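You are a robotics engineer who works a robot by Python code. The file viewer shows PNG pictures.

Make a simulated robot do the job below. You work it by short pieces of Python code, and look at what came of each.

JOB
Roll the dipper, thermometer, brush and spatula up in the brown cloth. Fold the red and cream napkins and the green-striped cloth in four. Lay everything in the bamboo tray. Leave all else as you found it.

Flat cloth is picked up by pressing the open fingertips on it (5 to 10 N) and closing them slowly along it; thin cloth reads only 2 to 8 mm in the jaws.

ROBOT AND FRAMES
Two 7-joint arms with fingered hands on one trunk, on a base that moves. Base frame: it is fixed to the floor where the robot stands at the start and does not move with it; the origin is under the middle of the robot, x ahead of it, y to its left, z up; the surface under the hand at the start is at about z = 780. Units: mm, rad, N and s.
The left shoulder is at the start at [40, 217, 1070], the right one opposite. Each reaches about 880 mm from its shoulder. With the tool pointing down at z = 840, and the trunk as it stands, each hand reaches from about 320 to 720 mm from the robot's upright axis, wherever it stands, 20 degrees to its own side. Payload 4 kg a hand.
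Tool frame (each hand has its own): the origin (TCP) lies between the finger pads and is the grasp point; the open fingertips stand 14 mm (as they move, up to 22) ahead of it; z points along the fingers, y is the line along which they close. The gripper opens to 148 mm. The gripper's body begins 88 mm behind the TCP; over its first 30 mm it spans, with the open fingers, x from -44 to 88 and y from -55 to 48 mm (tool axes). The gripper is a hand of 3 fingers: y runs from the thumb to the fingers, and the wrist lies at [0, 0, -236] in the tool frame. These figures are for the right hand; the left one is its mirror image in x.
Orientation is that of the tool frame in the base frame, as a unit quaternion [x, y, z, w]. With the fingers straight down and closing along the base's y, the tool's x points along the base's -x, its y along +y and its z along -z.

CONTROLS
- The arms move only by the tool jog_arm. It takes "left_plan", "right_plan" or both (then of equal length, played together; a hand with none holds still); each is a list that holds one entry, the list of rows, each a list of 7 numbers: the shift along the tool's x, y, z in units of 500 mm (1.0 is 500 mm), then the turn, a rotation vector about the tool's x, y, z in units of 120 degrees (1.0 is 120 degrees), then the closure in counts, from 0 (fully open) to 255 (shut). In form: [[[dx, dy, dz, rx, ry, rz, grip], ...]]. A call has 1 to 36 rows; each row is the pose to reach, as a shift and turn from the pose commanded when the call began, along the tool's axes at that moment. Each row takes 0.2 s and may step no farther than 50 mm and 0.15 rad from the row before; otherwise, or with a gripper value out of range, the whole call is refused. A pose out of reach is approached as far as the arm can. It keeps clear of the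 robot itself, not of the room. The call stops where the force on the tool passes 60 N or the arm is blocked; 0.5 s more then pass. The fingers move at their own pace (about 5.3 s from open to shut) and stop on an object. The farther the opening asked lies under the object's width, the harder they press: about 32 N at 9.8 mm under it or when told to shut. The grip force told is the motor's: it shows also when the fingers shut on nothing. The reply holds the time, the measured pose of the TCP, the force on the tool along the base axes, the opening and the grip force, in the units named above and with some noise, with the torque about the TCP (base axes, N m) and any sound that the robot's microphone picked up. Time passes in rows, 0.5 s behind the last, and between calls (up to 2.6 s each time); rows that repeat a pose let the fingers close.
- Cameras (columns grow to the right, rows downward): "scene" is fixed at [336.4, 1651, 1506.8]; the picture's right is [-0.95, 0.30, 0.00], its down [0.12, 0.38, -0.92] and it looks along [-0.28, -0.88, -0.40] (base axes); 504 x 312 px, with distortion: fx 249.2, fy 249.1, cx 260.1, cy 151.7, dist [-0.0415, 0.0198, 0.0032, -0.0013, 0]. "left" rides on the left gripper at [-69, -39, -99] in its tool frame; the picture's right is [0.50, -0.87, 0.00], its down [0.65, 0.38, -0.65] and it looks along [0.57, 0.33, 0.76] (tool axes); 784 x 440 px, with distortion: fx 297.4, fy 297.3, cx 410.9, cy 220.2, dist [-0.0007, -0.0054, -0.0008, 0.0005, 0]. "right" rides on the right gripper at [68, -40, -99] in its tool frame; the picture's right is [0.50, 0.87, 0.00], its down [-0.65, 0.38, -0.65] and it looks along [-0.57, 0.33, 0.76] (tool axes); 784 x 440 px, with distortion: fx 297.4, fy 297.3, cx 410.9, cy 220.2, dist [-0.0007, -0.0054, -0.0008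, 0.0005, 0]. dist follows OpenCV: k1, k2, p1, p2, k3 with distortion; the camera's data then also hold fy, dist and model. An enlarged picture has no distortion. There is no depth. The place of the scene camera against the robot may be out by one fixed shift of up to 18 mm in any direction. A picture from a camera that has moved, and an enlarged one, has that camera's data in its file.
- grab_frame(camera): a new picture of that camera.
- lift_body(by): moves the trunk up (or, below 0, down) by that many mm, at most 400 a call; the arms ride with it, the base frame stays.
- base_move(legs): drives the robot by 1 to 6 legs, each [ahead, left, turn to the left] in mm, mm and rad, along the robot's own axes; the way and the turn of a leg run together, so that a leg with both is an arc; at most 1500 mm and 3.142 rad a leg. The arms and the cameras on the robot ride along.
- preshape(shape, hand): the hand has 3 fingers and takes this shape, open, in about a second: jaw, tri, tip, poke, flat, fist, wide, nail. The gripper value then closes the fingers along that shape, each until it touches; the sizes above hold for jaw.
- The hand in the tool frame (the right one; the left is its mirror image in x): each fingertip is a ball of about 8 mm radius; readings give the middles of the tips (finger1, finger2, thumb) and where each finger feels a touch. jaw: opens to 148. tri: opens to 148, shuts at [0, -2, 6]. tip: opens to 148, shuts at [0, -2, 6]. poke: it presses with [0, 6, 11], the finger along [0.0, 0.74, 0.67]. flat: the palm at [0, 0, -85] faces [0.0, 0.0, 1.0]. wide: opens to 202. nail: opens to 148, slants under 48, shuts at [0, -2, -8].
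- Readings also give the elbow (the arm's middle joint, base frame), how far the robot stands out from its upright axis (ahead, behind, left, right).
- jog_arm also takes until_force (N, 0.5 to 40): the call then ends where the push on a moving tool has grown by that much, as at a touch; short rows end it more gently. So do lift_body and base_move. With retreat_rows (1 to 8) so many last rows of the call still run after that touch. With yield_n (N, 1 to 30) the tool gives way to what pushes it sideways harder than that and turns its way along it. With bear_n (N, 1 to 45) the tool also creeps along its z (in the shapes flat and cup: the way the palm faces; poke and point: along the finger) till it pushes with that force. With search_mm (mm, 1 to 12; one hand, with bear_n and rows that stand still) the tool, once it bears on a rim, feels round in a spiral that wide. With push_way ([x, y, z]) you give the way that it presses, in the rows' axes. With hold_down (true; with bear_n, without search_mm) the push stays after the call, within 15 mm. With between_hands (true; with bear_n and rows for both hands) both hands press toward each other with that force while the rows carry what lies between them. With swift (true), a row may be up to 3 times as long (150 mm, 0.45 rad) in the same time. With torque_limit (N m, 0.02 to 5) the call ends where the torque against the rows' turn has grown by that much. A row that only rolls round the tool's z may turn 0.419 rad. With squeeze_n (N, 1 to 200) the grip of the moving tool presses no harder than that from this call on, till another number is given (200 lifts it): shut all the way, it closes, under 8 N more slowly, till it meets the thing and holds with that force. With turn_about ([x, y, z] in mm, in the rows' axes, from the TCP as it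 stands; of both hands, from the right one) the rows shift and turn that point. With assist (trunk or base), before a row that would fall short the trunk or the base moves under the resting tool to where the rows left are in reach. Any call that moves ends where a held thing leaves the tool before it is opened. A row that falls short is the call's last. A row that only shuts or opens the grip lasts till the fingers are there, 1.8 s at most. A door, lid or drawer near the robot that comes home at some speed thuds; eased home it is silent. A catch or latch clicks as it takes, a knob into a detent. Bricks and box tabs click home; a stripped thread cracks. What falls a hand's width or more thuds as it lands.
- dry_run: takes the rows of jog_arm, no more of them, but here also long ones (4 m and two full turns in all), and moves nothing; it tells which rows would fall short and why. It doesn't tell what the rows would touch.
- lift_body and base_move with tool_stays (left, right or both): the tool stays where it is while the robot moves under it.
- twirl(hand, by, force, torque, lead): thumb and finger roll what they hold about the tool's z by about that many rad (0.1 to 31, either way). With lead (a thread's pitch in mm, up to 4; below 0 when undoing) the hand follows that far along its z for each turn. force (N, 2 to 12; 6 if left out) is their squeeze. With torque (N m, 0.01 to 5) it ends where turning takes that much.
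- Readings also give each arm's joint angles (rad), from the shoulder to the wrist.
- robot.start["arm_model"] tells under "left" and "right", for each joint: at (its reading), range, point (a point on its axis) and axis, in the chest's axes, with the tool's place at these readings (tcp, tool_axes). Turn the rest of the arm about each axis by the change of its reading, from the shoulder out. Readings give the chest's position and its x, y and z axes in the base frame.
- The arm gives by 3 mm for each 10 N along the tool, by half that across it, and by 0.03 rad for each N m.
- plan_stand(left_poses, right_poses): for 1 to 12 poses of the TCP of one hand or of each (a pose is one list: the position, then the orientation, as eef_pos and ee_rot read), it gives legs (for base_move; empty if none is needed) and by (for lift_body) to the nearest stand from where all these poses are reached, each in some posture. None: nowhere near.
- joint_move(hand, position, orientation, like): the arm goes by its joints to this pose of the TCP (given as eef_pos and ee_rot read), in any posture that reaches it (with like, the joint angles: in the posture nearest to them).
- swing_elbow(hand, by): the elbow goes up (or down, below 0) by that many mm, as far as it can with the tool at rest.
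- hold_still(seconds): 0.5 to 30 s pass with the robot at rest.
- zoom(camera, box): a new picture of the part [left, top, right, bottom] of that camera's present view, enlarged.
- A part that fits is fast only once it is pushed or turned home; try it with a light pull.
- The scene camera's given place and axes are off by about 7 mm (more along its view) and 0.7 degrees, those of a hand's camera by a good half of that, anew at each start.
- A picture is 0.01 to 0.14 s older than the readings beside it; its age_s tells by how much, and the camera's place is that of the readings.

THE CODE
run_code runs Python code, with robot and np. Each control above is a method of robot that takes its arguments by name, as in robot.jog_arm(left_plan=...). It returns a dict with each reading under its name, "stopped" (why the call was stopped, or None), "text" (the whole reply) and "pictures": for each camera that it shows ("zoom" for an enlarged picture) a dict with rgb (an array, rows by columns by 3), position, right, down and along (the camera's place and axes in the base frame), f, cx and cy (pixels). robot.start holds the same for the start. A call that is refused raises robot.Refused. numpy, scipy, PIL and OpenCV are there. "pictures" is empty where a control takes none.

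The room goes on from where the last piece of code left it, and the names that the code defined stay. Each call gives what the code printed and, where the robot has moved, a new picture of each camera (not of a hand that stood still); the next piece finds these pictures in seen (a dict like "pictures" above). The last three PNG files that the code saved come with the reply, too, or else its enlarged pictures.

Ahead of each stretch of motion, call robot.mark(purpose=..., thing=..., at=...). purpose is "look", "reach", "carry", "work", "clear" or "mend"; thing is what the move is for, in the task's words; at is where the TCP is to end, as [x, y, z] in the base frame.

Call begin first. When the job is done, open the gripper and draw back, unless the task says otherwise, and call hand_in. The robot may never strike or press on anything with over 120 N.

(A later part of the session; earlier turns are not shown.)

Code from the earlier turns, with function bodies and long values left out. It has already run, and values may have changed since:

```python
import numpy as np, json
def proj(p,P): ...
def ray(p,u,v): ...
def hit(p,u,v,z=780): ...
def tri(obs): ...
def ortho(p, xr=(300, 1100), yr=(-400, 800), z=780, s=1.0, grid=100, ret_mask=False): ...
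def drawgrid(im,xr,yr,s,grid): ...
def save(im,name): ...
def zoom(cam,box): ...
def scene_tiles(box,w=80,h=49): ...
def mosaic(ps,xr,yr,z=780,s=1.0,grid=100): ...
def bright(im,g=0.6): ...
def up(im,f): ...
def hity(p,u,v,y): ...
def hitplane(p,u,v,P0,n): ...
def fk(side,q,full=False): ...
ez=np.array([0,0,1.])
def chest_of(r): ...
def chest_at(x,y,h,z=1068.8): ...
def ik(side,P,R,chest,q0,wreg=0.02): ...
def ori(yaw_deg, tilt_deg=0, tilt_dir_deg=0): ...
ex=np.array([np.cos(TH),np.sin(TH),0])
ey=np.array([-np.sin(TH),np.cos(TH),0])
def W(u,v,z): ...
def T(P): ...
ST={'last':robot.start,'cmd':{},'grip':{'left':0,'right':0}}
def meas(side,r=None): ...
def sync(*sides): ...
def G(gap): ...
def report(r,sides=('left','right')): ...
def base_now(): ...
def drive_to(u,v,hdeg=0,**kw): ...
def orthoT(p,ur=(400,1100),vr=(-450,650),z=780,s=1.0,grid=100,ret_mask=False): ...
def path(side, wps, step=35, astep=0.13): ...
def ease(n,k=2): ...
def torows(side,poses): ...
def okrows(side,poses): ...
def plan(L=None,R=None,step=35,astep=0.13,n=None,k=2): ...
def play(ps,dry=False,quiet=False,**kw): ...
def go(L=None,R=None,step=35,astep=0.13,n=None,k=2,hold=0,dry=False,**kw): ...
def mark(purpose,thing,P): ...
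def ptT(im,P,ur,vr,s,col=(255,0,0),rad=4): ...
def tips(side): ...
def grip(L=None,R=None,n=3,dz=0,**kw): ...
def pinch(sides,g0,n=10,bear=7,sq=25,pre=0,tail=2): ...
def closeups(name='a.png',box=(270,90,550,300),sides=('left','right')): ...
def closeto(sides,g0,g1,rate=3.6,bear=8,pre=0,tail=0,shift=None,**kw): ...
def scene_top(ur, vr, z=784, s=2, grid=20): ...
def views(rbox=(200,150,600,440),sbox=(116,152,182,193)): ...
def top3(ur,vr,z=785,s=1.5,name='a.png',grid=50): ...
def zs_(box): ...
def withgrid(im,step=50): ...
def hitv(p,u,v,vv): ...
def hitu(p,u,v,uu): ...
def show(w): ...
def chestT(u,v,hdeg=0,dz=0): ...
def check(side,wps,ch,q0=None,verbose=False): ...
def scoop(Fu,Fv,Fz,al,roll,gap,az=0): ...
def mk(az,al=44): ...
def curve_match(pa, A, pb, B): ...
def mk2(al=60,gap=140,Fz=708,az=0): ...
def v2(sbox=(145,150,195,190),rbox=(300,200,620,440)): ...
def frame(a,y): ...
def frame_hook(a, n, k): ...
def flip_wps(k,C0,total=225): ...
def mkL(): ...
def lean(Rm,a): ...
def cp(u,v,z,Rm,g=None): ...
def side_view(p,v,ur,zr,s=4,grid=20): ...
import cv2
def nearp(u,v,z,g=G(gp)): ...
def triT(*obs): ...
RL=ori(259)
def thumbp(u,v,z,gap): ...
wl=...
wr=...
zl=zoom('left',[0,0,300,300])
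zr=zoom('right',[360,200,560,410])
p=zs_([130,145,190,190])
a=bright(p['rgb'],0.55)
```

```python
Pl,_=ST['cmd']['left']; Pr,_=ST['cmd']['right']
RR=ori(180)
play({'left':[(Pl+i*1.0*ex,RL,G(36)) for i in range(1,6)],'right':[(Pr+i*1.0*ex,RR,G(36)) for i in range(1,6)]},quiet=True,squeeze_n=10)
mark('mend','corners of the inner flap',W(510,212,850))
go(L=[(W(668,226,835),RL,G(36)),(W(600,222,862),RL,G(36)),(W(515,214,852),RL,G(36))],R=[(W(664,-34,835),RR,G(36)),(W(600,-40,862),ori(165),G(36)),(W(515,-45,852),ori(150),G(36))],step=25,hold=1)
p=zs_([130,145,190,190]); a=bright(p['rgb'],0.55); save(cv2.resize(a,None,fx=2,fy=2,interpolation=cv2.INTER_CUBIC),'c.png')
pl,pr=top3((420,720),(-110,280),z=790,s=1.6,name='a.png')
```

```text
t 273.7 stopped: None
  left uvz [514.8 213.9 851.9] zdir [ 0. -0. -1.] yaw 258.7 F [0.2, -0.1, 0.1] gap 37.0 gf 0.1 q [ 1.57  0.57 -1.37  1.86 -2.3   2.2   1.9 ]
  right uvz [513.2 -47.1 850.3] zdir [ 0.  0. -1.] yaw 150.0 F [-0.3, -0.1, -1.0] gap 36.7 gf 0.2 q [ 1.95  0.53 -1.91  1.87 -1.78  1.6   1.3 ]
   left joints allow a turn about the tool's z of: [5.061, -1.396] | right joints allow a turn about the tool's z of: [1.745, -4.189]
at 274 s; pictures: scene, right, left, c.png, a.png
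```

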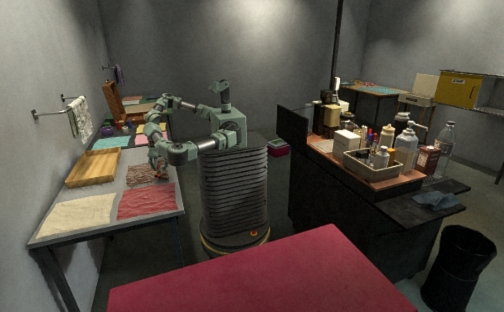

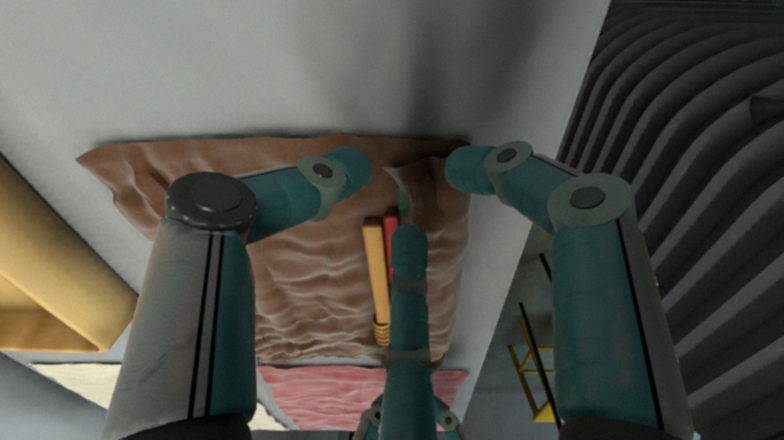

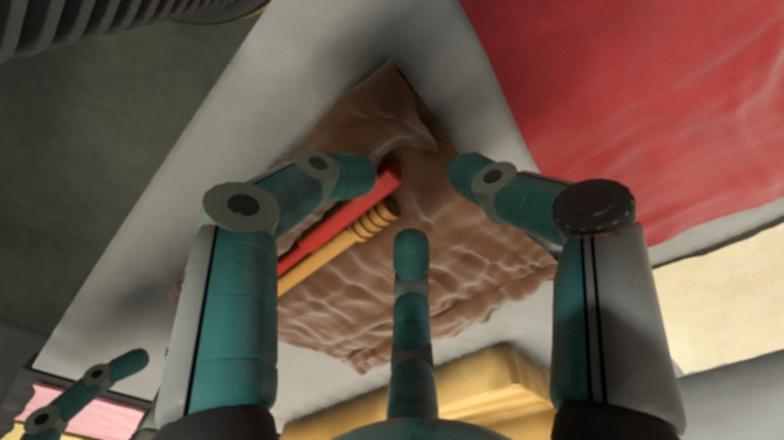

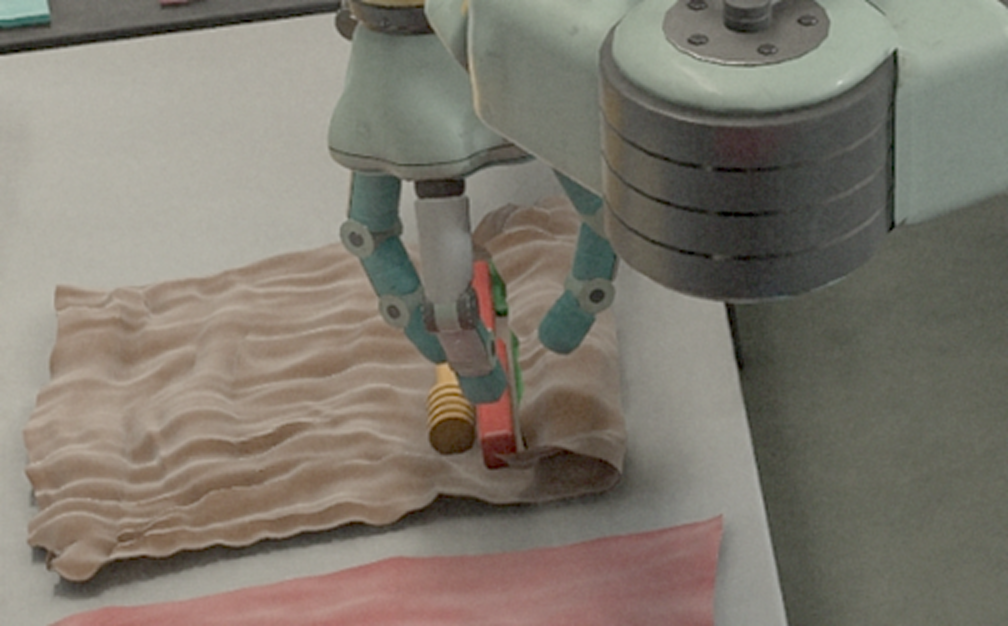

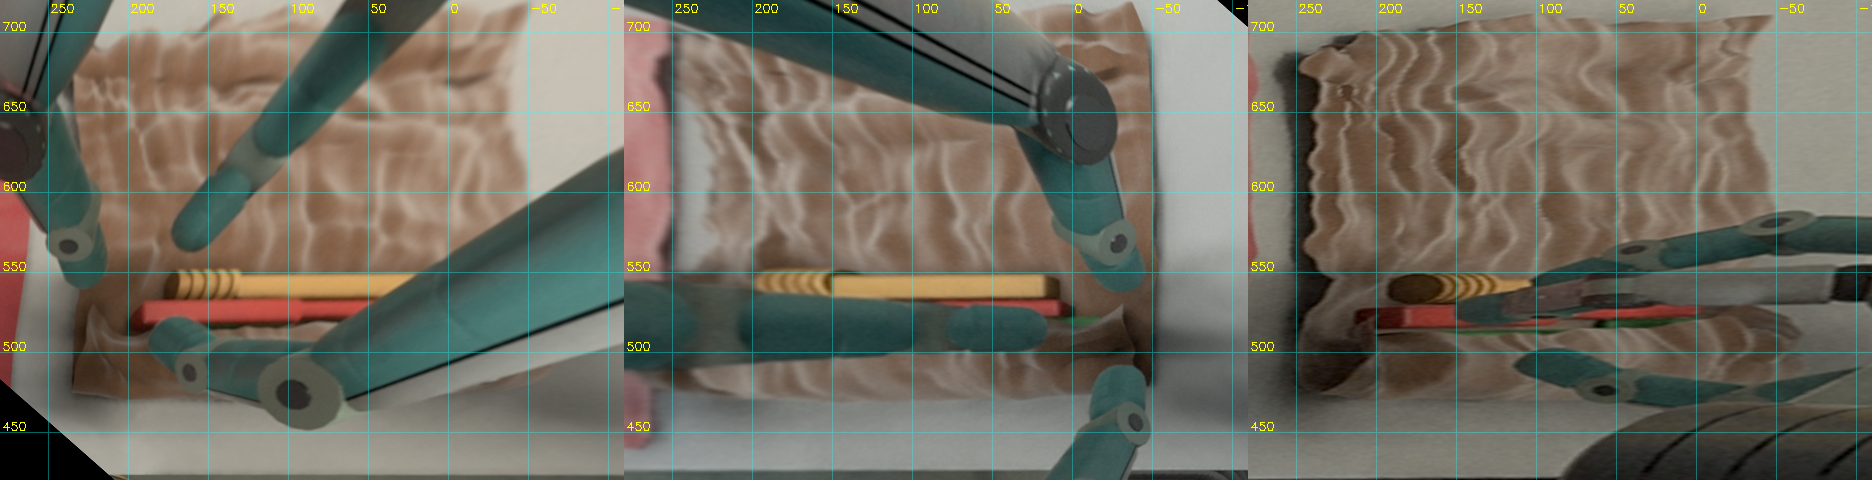

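```python
zl=zoom('left',[320,50,500,220]); save(cv2.resize(bright(zl['rgb'],0.55),None,fx=1.5,fy=1.5,interpolation=cv2.INTER_CUBIC),'a.png')
zr=zoom('right',[330,115,510,250]); save(cv2.resize(bright(zr['rgb'],0.5),None,fx=1.5,fy=1.5,interpolation=cv2.INTER_CUBIC),'b.png')
p=zs_([155,158,178,180]); a=bright(p['rgb'],0.55); save(cv2.resize(a,None,fx=2.4,fy=2.4,interpolation=cv2.INTER_CUBIC),'c.png')
```

```text
at 274 s; pictures: a.png, b.png, c.png
```

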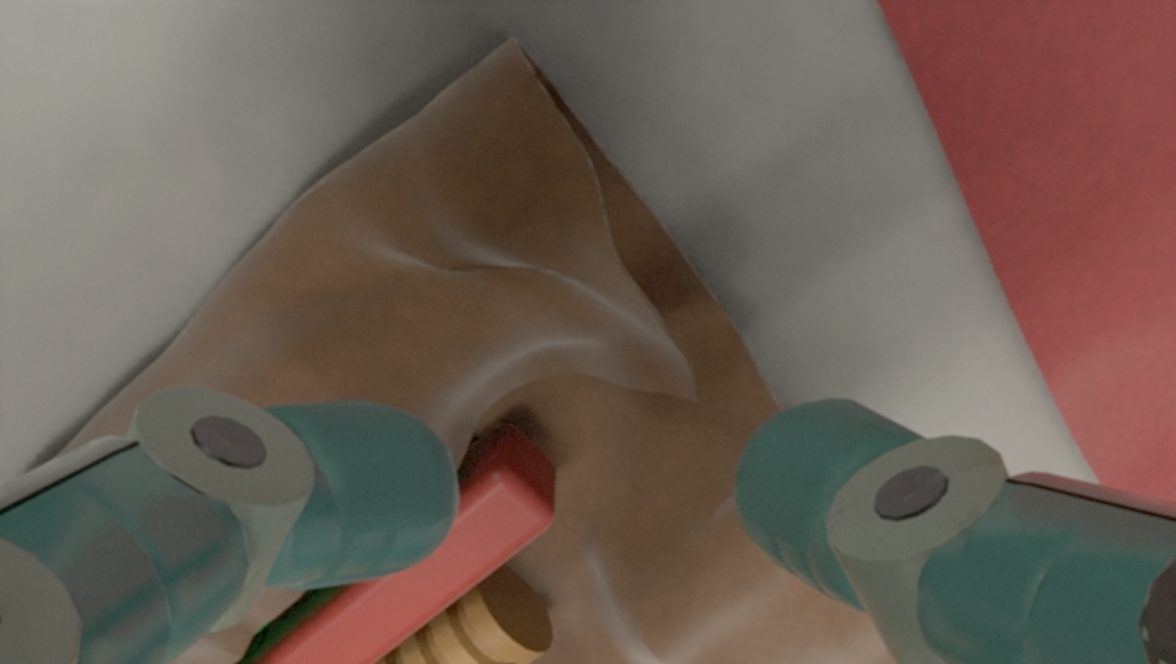

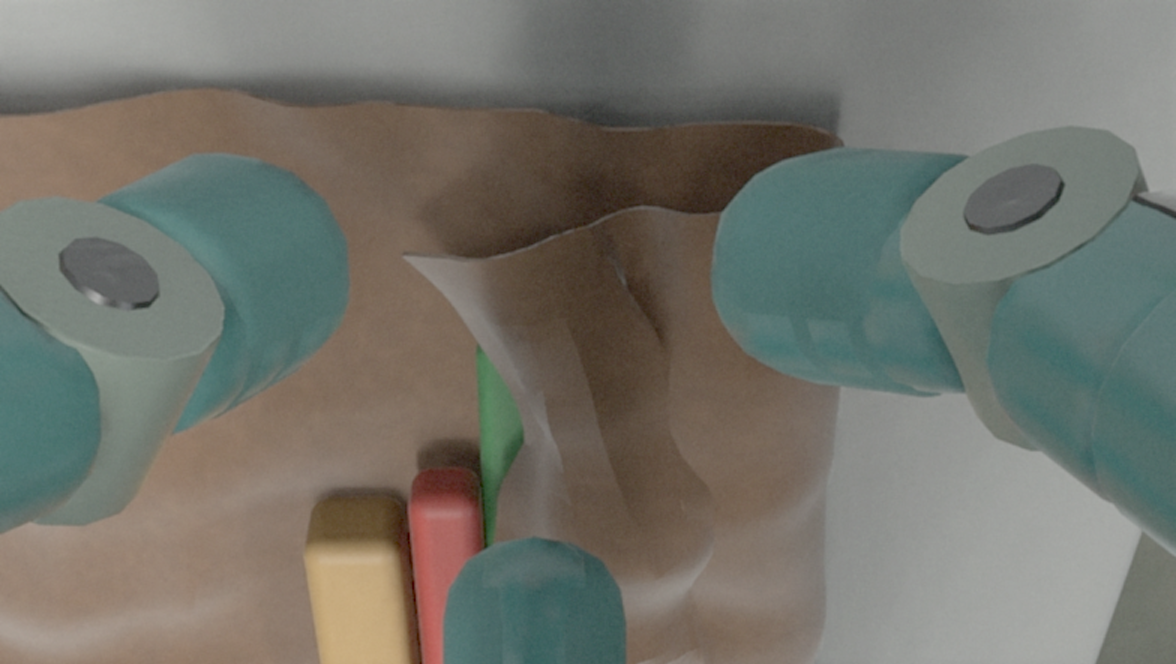

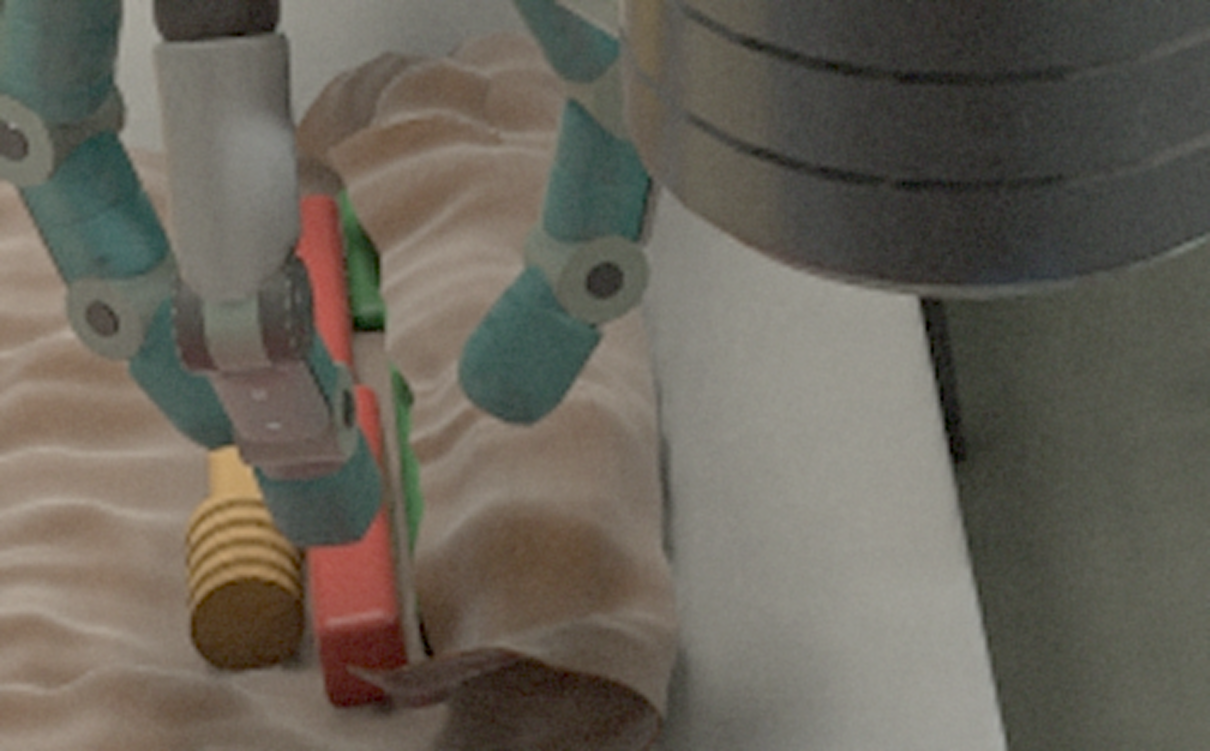

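```python
print('L corner',triT((zl,696/1.5,400/1.5),(p,345/2.4,668/2.4)))
print('L ridge',triT((zl,500/1.5,268/1.5),(p,505/2.4,650/2.4)))
print('L edge',triT((zl,570/1.5,372/1.5),(p,410/2.4,690/2.4)))
print('L red top',triT((zl,497/1.5,475/1.5),(p,397/2.4,617/2.4)),triT((zl,550/1.5,515/1.5),(p,322/2.4,620/2.4)))
print('L nose',triT((zl,515/1.5,38/1.5),(p,665/2.4,715/2.4)))
print('R corner',triT((zr,405/1.5,256/1.5),(p,298/2.4,130/2.4)))
print('R ridge',triT((zr,640/1.5,207/1.5),(p,395/2.4,55/2.4)))
print('R red',triT((zr,415/1.5,497/1.5),(p,302/2.4,198/2.4)))
print('R edge',triT((zr,497/1.5,500/1.5),(p,330/2.4,152/2.4)))
```

```text
L corner (array([523. , 225.7, 803.8]), [np.float64(0.5461743721436569), np.float64(0.5461743721438187)])
L ridge (array([496. , 215.1, 795.8]), [np.float64(1.8800067499977122), np.float64(1.8800067499976307)])
L edge (array([514. , 210.1, 789.4]), [np.float64(0.07210302082715293), np.float64(0.07210302082702465)])
L red top (array([516. , 192.6, 795.5]), [np.float64(1.285272428611501), np.float64(1.2852724286115675)]) (array([526.8, 194.5, 797.7]), [np.float64(0.26935844346463417), np.float64(0.26935844346463783)])
L nose (array([474.7, 235.4, 789.6]), [np.float64(1.0072835485790779), np.float64(1.0072835485789304)])
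R corner (array([529.2, -31.9, 790.7]), [np.float64(0.9283379634356265), np.float64(0.9283379634356742)])
R ridge (array([505.4, -43. , 798.8]), [np.float64(3.6427412391962757), np.float64(3.642741239196347)])
R red (array([529.4,   5.4, 792.9]), [np.float64(1.5865929828473302), np.float64(1.586592982846911)])
R edge (array([520.5,   0.8, 799.2]), [np.float64(1.2464979363680624), np.float64(1.2464979363684416)])
at 274 s; pictures: none, as the robot has not moved
```

```python
RR=ori(90)
go(L=[(W(513,221,830),RL,G(31)),(W(513,221,804),RL,G(31))],R=[(W(494,-42,832),ori(100),G(44)),(W(490,-41,815),RR,G(44)),(W(490,-41,801),RR,G(44))],hold=1,squeeze_n=6)
print([T(t).round(0) for t in tips('left')],[T(t).round(0) for t in tips('right')])
zl=zoom('left',[300,60,540,280]); zr=zoom('right',[290,60,530,280])
save(np.vstack([bright(zl['rgb'],0.55),bright(zr['rgb'],0.5)]),'a.png')
```

```text
t 276.5 stopped: None
  left uvz [512.1 220.9 804.1] zdir [ 0. -0. -1.] yaw 258.8 F [0.1, -0.3, 0.6] gap 31.4 gf 0.1 q [ 1.47  0.6  -1.39  1.89 -2.35  2.12  1.93]
  right uvz [487.7 -42.7 799.5] zdir [-0. -0. -1.] yaw 90.1 F [-0.2, -0.9, -1.0] gap 44.2 gf 0.0 q [ 1.79  0.55 -1.84  1.97 -1.95  1.62  2.47]
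   left joints allow a turn about the tool's z of: [5.061, -1.396] | right joints allow a turn about the tool's z of: [1.047, -5.411]
[array([490., 213., 798.]), array([530., 205., 798.]), array([517., 243., 798.])] [array([462., -28., 793.]), array([514., -27., 793.]), array([489., -71., 793.])]
at 276 s; pictures: scene, right, left, a.png
```

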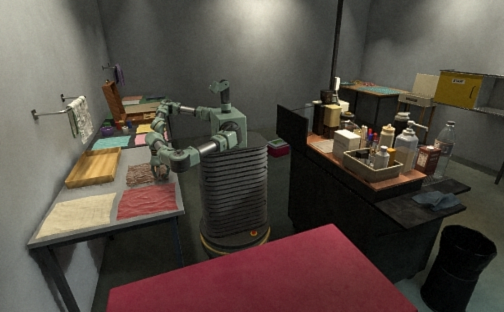

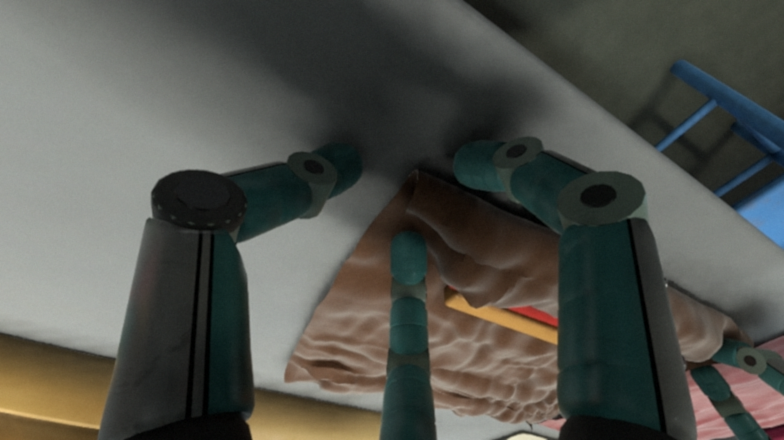

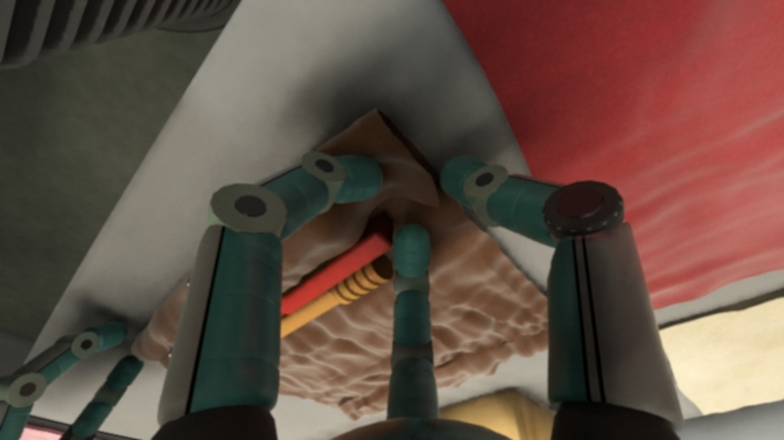

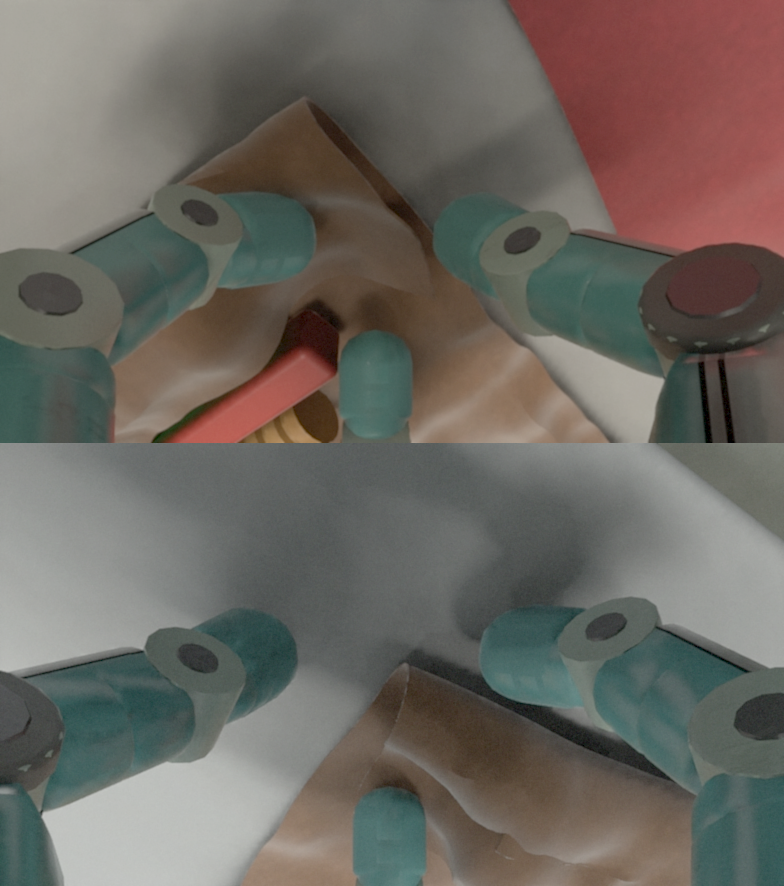

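```python
Pl=W(513,220,802); Pr=W(490,-36,801)
go(L=[(Pl,RL,255)],R=[(Pr,RR,255)],n=8,hold=6,squeeze_n=6,quiet=True)
r=grip(L=255,R=255,n=2,squeeze_n=9)
zl=zoom('left',[300,60,540,280]); zr=zoom('right',[290,60,530,280])
save(np.vstack([bright(zl['rgb'],0.55),bright(zr['rgb'],0.5)]),'a.png')
p=zs_([150,152,183,182]); a=bright(p['rgb'],0.55); save(cv2.resize(a,None,fx=2,fy=2,interpolation=cv2.INTER_CUBIC),'c.png')
```

```text
t 282.4 stopped: None
  left uvz [512.3 220.2 802.7] zdir [ 0. -0. -1.] yaw 258.8 F [0.1, -0.1, 0.3] gap 6.7 gf 8.3 q [ 1.46  0.59 -1.39  1.89 -2.35  2.12  1.93]
  right uvz [488.3 -37.5 799.9] zdir [-0. -0. -1.] yaw 90.1 F [-0.3, -1.5, -0.5] gap 7.8 gf 8.6 q [ 1.79  0.54 -1.84  1.97 -1.94  1.62  2.48]
   left_mean force: [-0.01, -0.14, 0.28] | right_mean force: [-0.22, -1.52, -0.47] | left joints allow a turn about the tool's z of: [5.236, -1.396] | right joints allow a turn about the tool's z of: [1.047, -5.411]
at 282 s; pictures: scene, right, left, a.png, c.png
```

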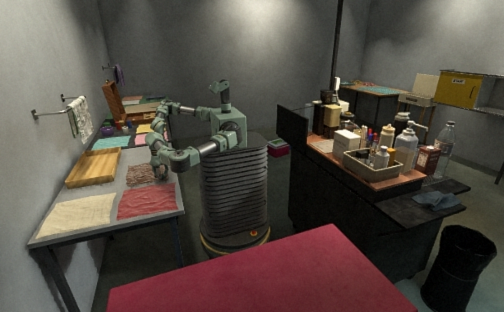

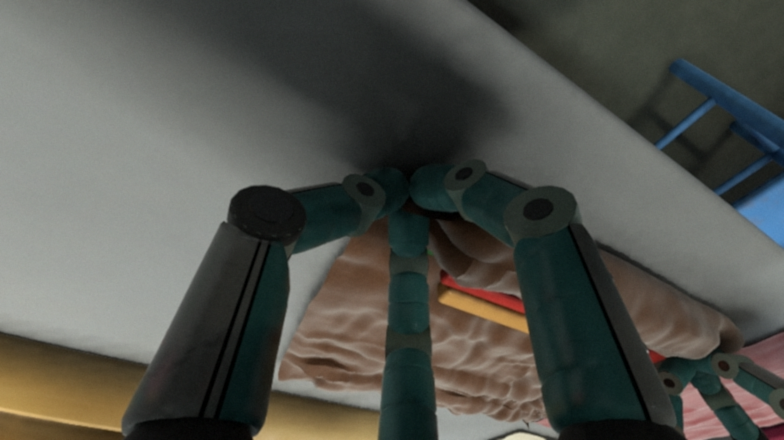

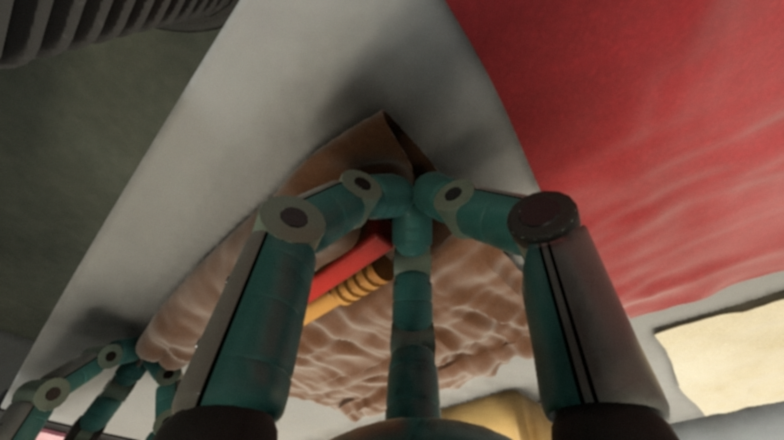

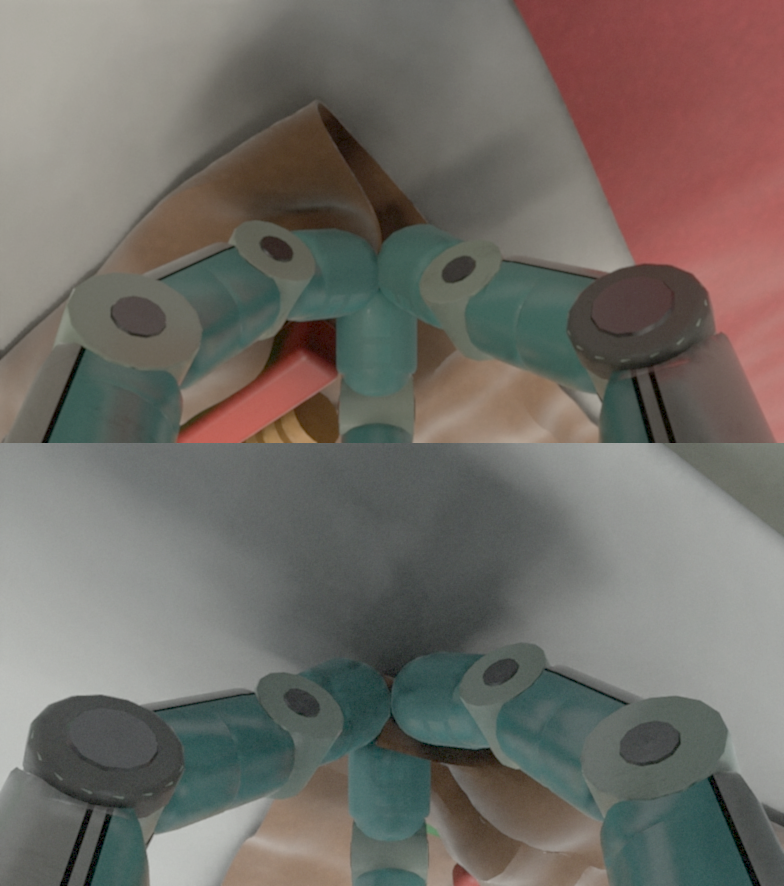

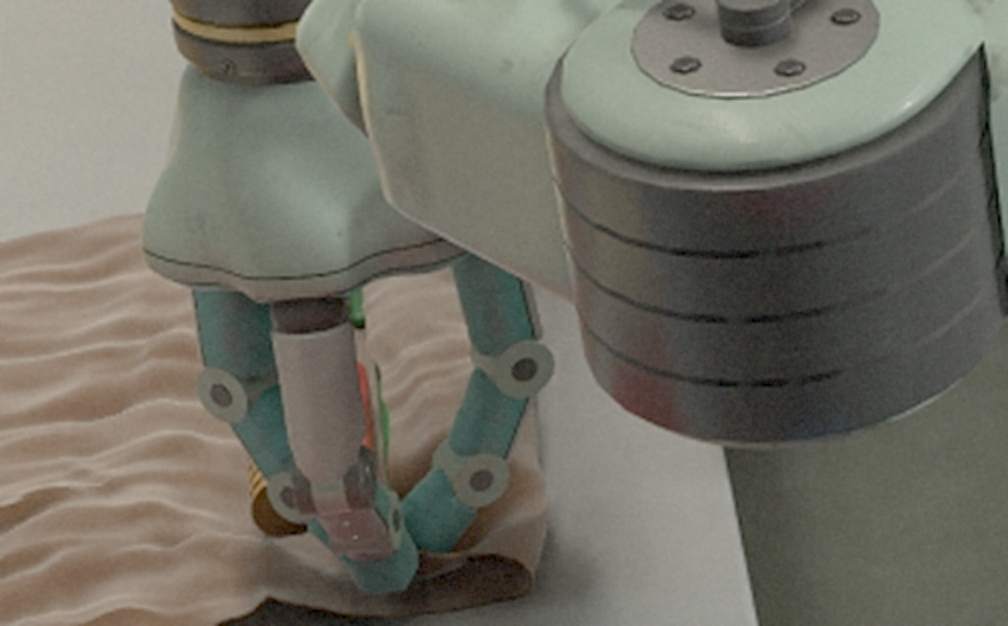

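```python
mark('mend','lay the inner flap over all four utensils',W(562,220,805))
go(L=[(W(512,223,822),RL,255),(W(530,225,835),RL,255)],R=[(W(490,-38,814),RR,255),(W(505,-40,824),RR,255)],step=7,hold=1,squeeze_n=9)
pl,pr=top3((420,640),(-110,280),z=800,s=1.6,name='a.png')
p=zs_([140,150,183,184]); a=bright(p['rgb'],0.55); save(cv2.resize(a,None,fx=2,fy=2,interpolation=cv2.INTER_CUBIC),'c.png')
```

```text
t 284.6 stopped: None
  left uvz [529.1 224.9 835.1] zdir [ 0. -0. -1.] yaw 258.7 F [-0.1, 0.3, -0.2] gap 6.7 gf 9.0 q [ 1.54  0.58 -1.39  1.82 -2.31  2.16  1.85]
  right uvz [502.6 -41.7 822.6] zdir [-0. -0. -1.] yaw 90.1 F [-0.5, 0.0, -0.2] gap 7.3 gf 9.5 q [ 1.85  0.53 -1.85  1.91 -1.88  1.64  2.4 ]
   left joints allow a turn about the tool's z of: [5.061, -1.571] | right joints allow a turn about the tool's z of: [1.222, -5.411]
at 285 s; pictures: scene, right, left, a.png, c.png
```

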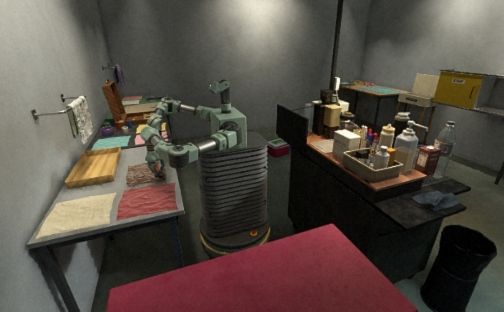

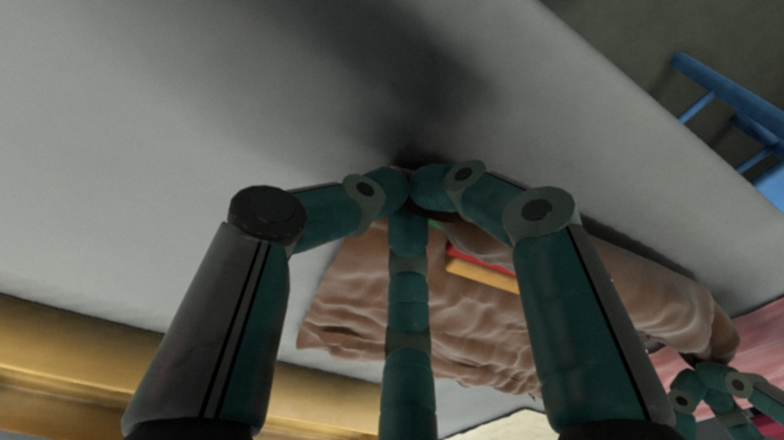

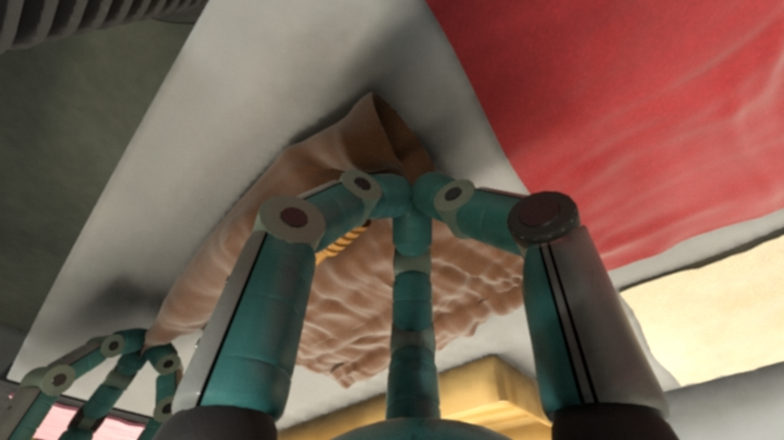

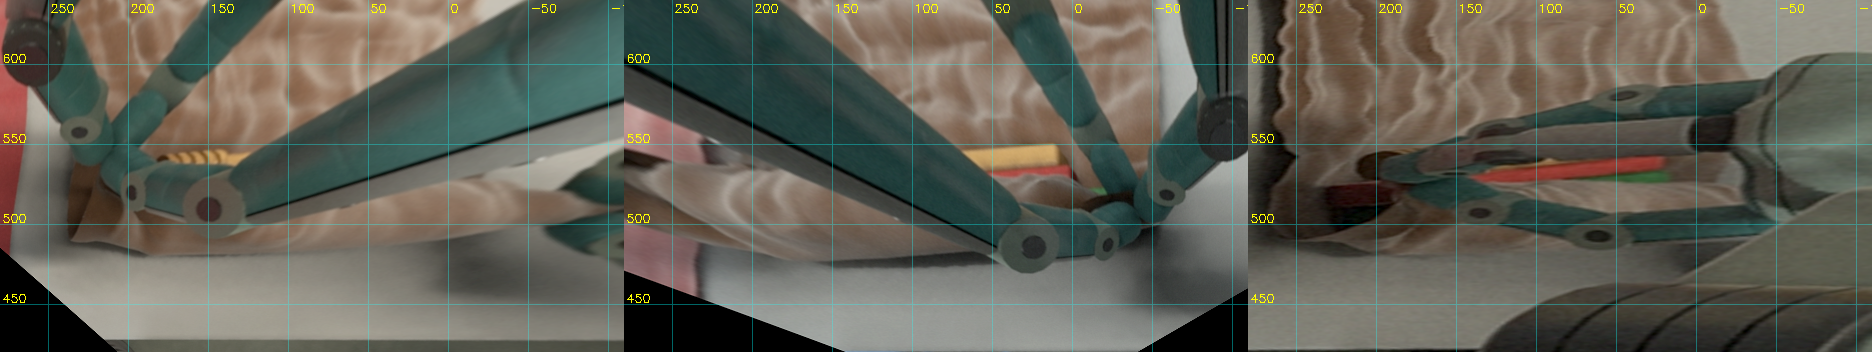

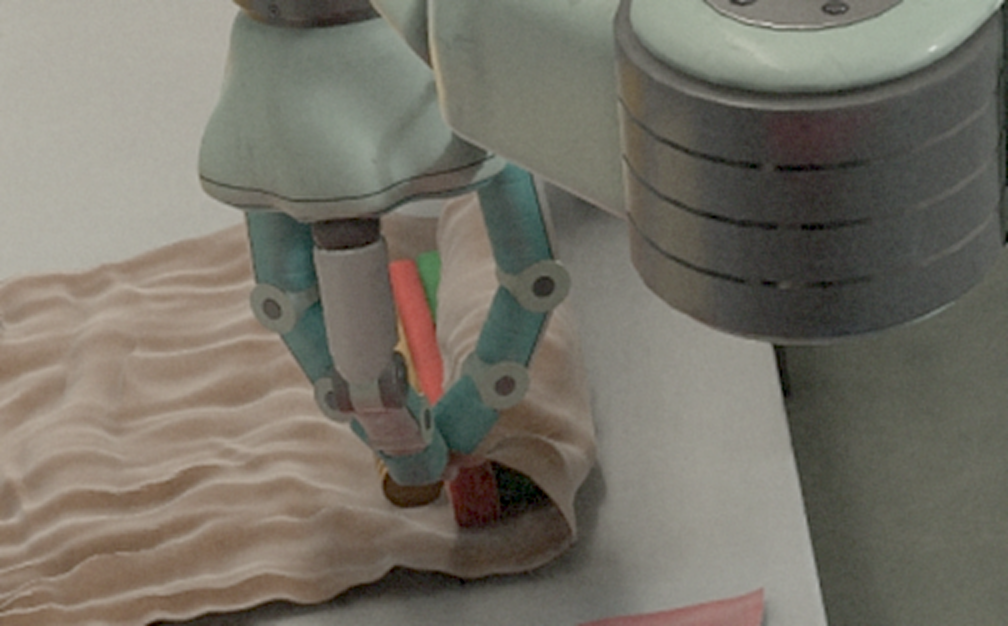

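```python
go(L=[(W(552,225,832),RL,255),(W(570,224,820),RL,255)],R=[(W(532,-40,824),RR,255),(W(555,-40,816),RR,255)],step=7,hold=1,squeeze_n=9)
pl,pr=top3((440,660),(-110,280),z=800,s=1.6,name='a.png')
p=zs_([135,150,178,184]); a=bright(p['rgb'],0.55); save(cv2.resize(a,None,fx=2,fy=2,interpolation=cv2.INTER_CUBIC),'c.png')
```

```text
t 288.6 stopped: None
  left uvz [569.6 224.1 820.4] zdir [ 0. -0. -1.] yaw 258.7 F [0.0, 0.0, 0.4] gap 6.7 gf 9.0 q [ 1.54  0.53 -1.42  1.64 -2.32  2.1   1.76]
  right uvz [552.7 -41.2 815. ] zdir [-0. -0. -1.] yaw 90.1 F [-0.8, -0.2, -0.8] gap 7.3 gf 9.0 q [ 1.82  0.48 -1.87  1.7  -1.86  1.63  2.24]
   left joints allow a turn about the tool's z of: [4.887, -1.571] | right joints allow a turn about the tool's z of: [1.222, -5.236]
at 289 s; pictures: scene, right, left, a.png, c.png
```

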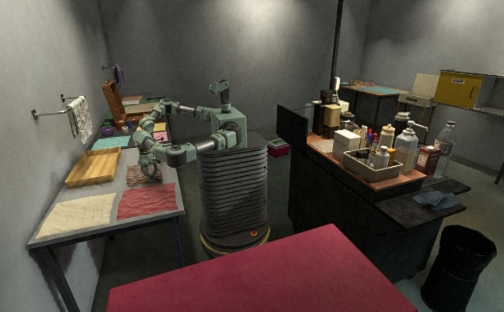

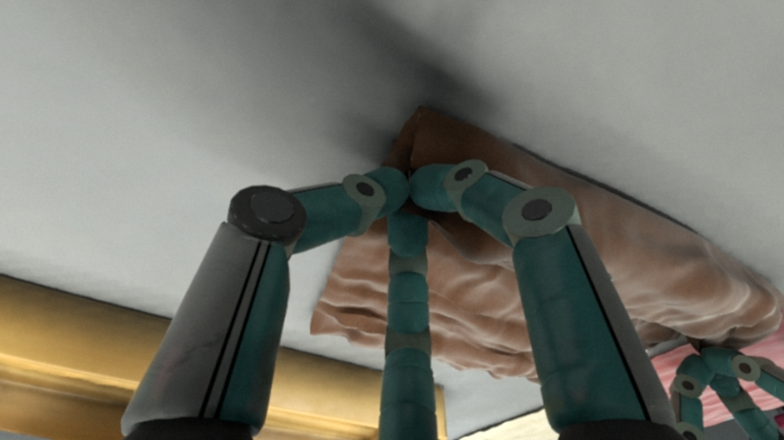

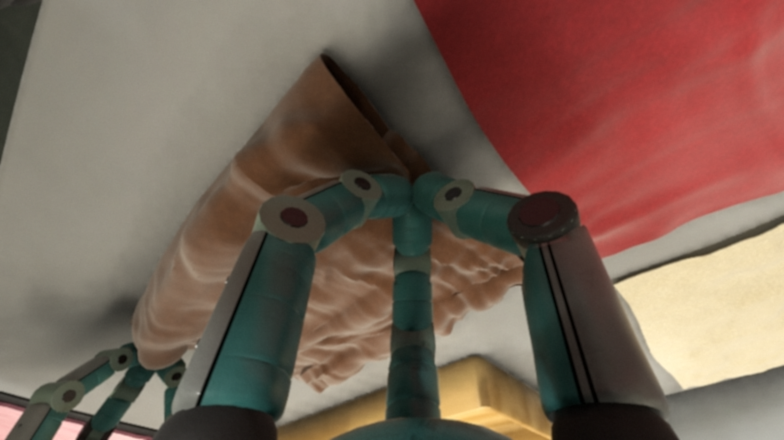

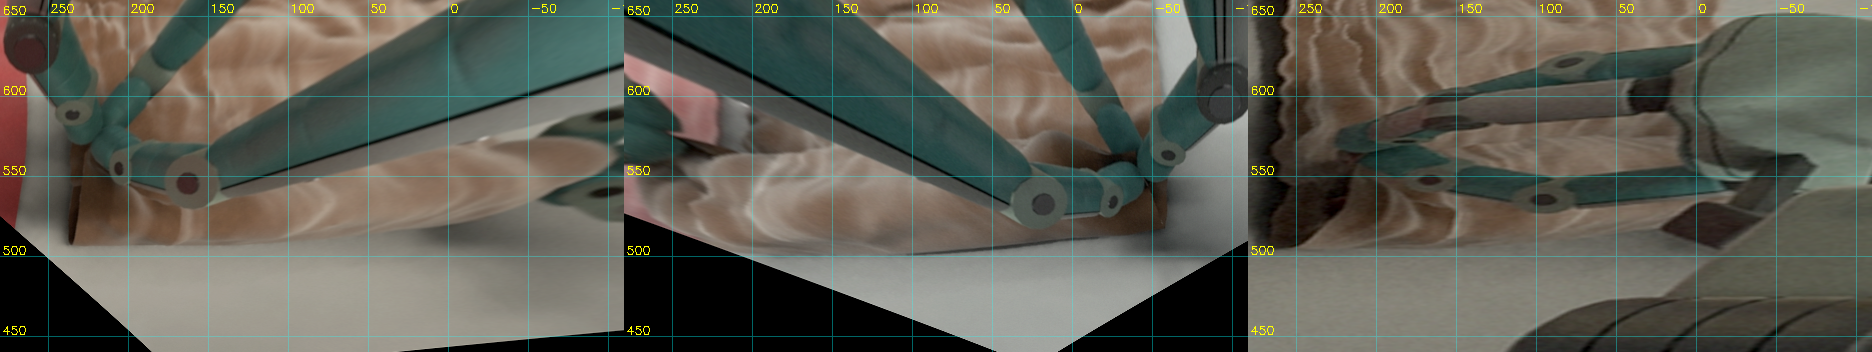

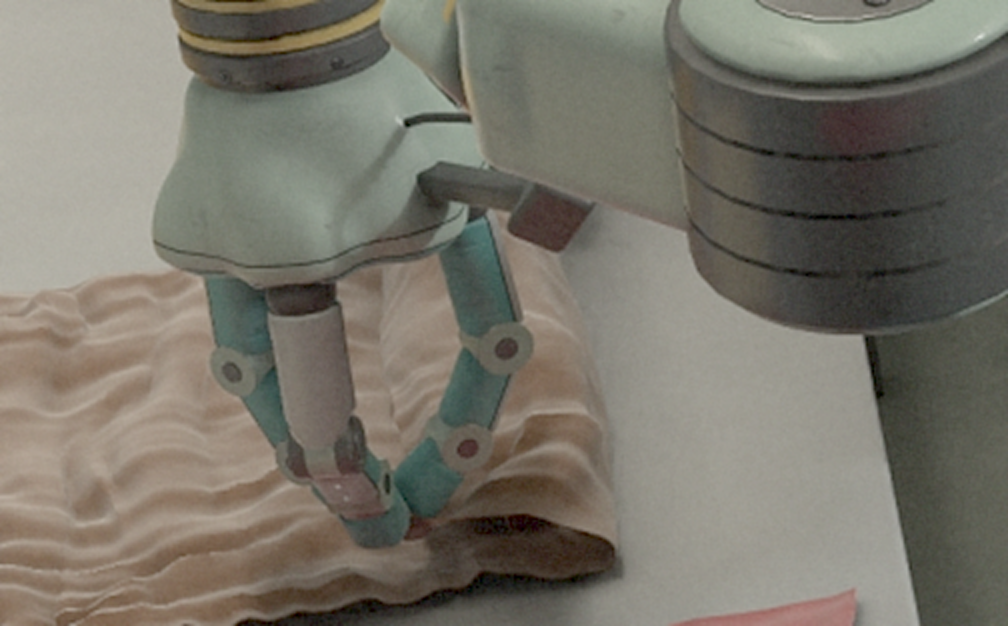

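```python
go(L=[(W(576,224,810),RL,255),(W(574,224,802),RL,255)],R=[(W(563,-40,811),RR,255),(W(566,-40,804),RR,255)],step=5,hold=1,squeeze_n=9,quiet=True)
Pl,_=ST['cmd']['left']; Pr,_=ST['cmd']['right']
play({'left':[(Pl+i*1.5*ey+i*0.8*ez,RL,G(28)) for i in range(1,6)],'right':[(Pr-i*1.8*ey+i*0.8*ez,RR,G(28)) for i in range(1,6)]},quiet=True)
go(L=[(W(580,236,830),RL,G(34)),(W(600,232,852),RL,G(40))],R=[(W(572,-56,830),RR,G(40)),(W(595,-52,852),ori(105),G(60))],step=14,hold=1)
pl,pr=top3((460,760),(-110,280),z=795,s=1.6,name='a.png')
p=zs_([128,148,180,188]); a=bright(p['rgb'],0.55); save(cv2.resize(a,None,fx=2,fy=2,interpolation=cv2.INTER_CUBIC),'c.png')
```

```text
t 293.9 stopped: None
  left uvz [599.6 232.1 852.3] zdir [ 0. -0. -1.] yaw 258.7 F [-0.1, 0.1, 0.2] gap 38.9 gf 0.1 q [ 1.62  0.5  -1.45  1.48 -2.28  2.13  1.63]
  right uvz [592.7 -53.6 850.9] zdir [ 0.  0. -1.] yaw 105.0 F [-0.6, 0.1, -1.1] gap 58.5 gf 0.0 q [ 1.88  0.44 -1.89  1.5  -1.79  1.69  1.79]
   left joints allow a turn about the tool's z of: [4.712, -1.745] | right joints allow a turn about the tool's z of: [1.222, -4.712]
at 294 s; pictures: scene, right, left, a.png, c.png
```

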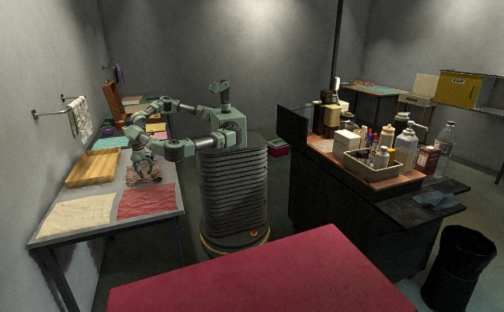

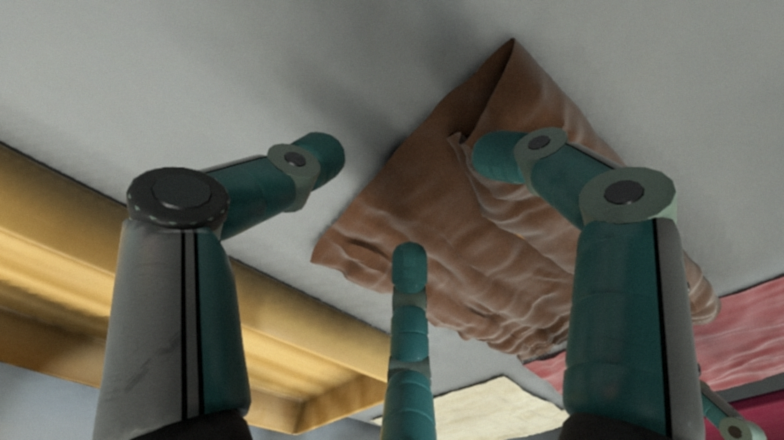

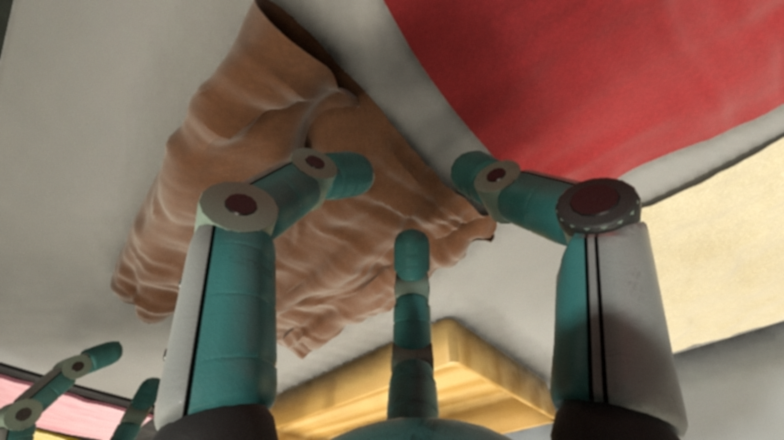

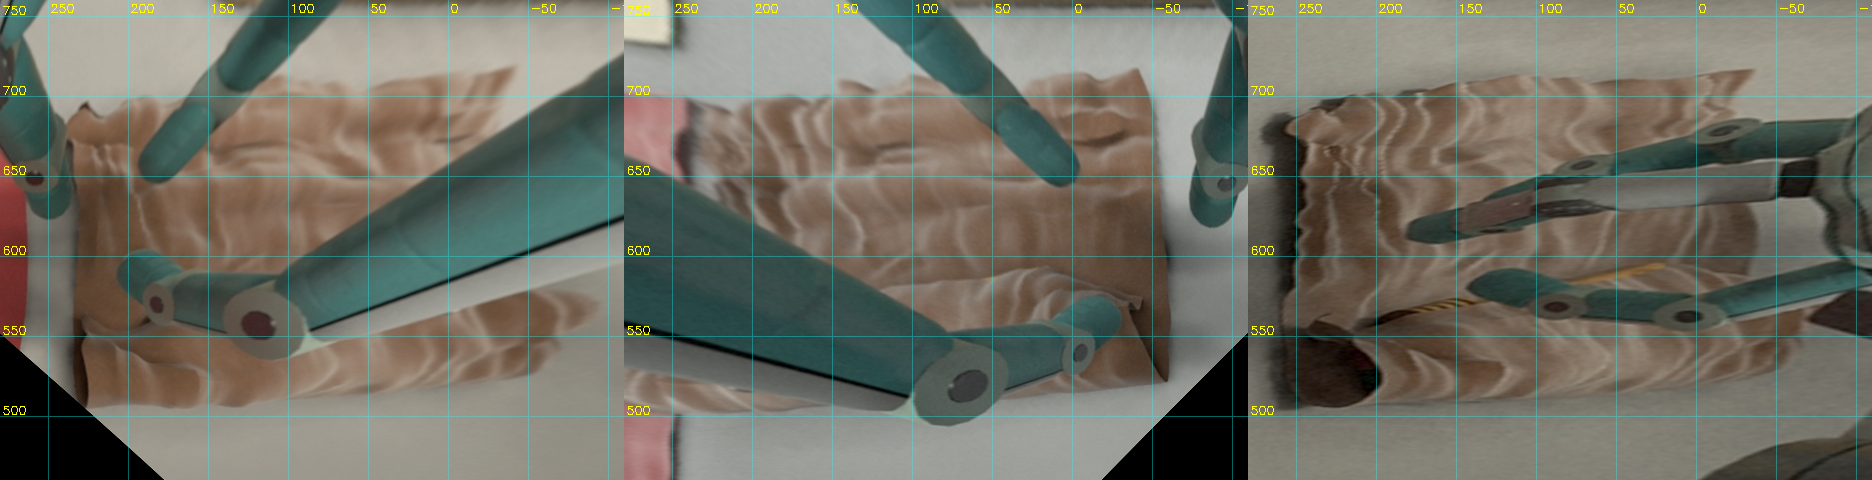

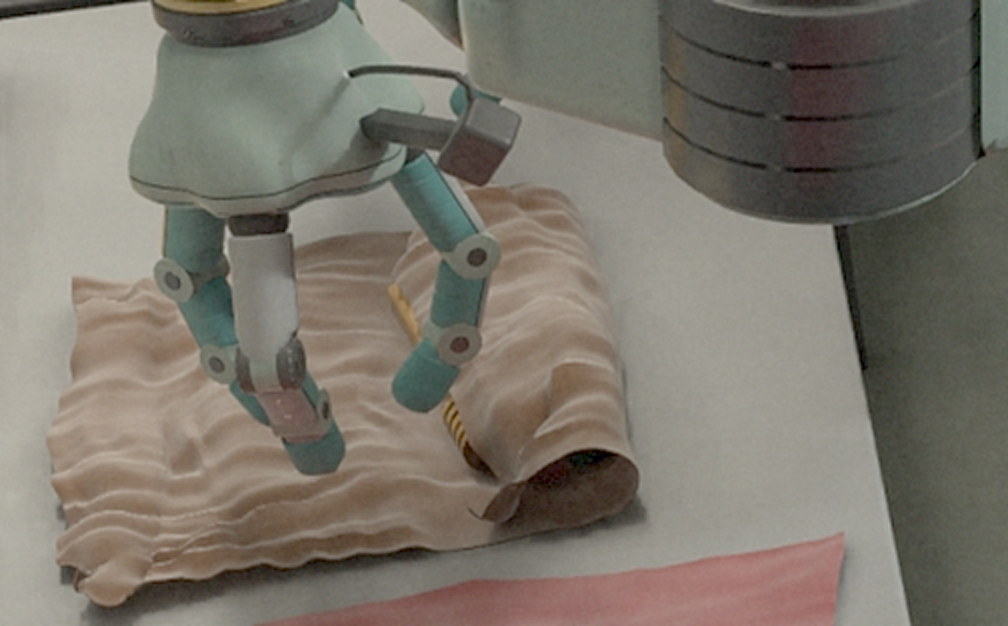

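```python
mark('reach','far corners of the brown cloth',W(680,222,822))
RR=ori(135)
go(L=[(W(650,228,845),RL,G(40)),(W(676,222,826),RL,G(40))],R=[(W(660,-42,845),ori(125),G(52)),(W(700,-32,826),RR,G(52))],step=20,hold=1,squeeze_n=6)
zl=zoom('left',[300,60,540,280]); zr=zoom('right',[290,60,530,280])
save(np.vstack([bright(zl['rgb'],0.55),bright(zr['rgb'],0.5)]),'b.png')
pl,pr=top3((540,760),(-110,280),z=786,s=1.6,name='a.png')
p=zs_([125,155,155,190]); a=bright(p['rgb'],0.55); save(cv2.resize(a,None,fx=2,fy=2,interpolation=cv2.INTER_CUBIC),'c.png')
print([T(t).round(0) for t in tips('left')],[T(t).round(0) for t in tips('right')])
```

```text
t 296.1 stopped: None
  left uvz [676.  222.5 826.4] zdir [ 0. -0. -1.] yaw 258.7 F [-0.7, 0.3, 0.6] gap 38.9 gf 0.1 q [ 1.6   0.31 -1.5   1.02 -2.27  2.03  1.4 ]
  right uvz [698.6 -32.8 824.7] zdir [ 0.  0. -1.] yaw 135.0 F [-1.1, -1.6, -0.7] gap 52.1 gf 0.1 q [ 1.76  0.14 -1.96  0.78 -1.71  1.73  0.83]
   left joints allow a turn about the tool's z of: [4.363, -1.745] | right joints allow a turn about the tool's z of: [2.269, -3.665]
[array([649., 213., 820.]), array([697., 203., 821.]), array([682., 250., 821.])] [array([665., -42., 819.]), array([707.,   0., 818.]), array([722., -57., 819.])]
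at 296 s; pictures: scene, right, left, b.png, a.png, c.png
```

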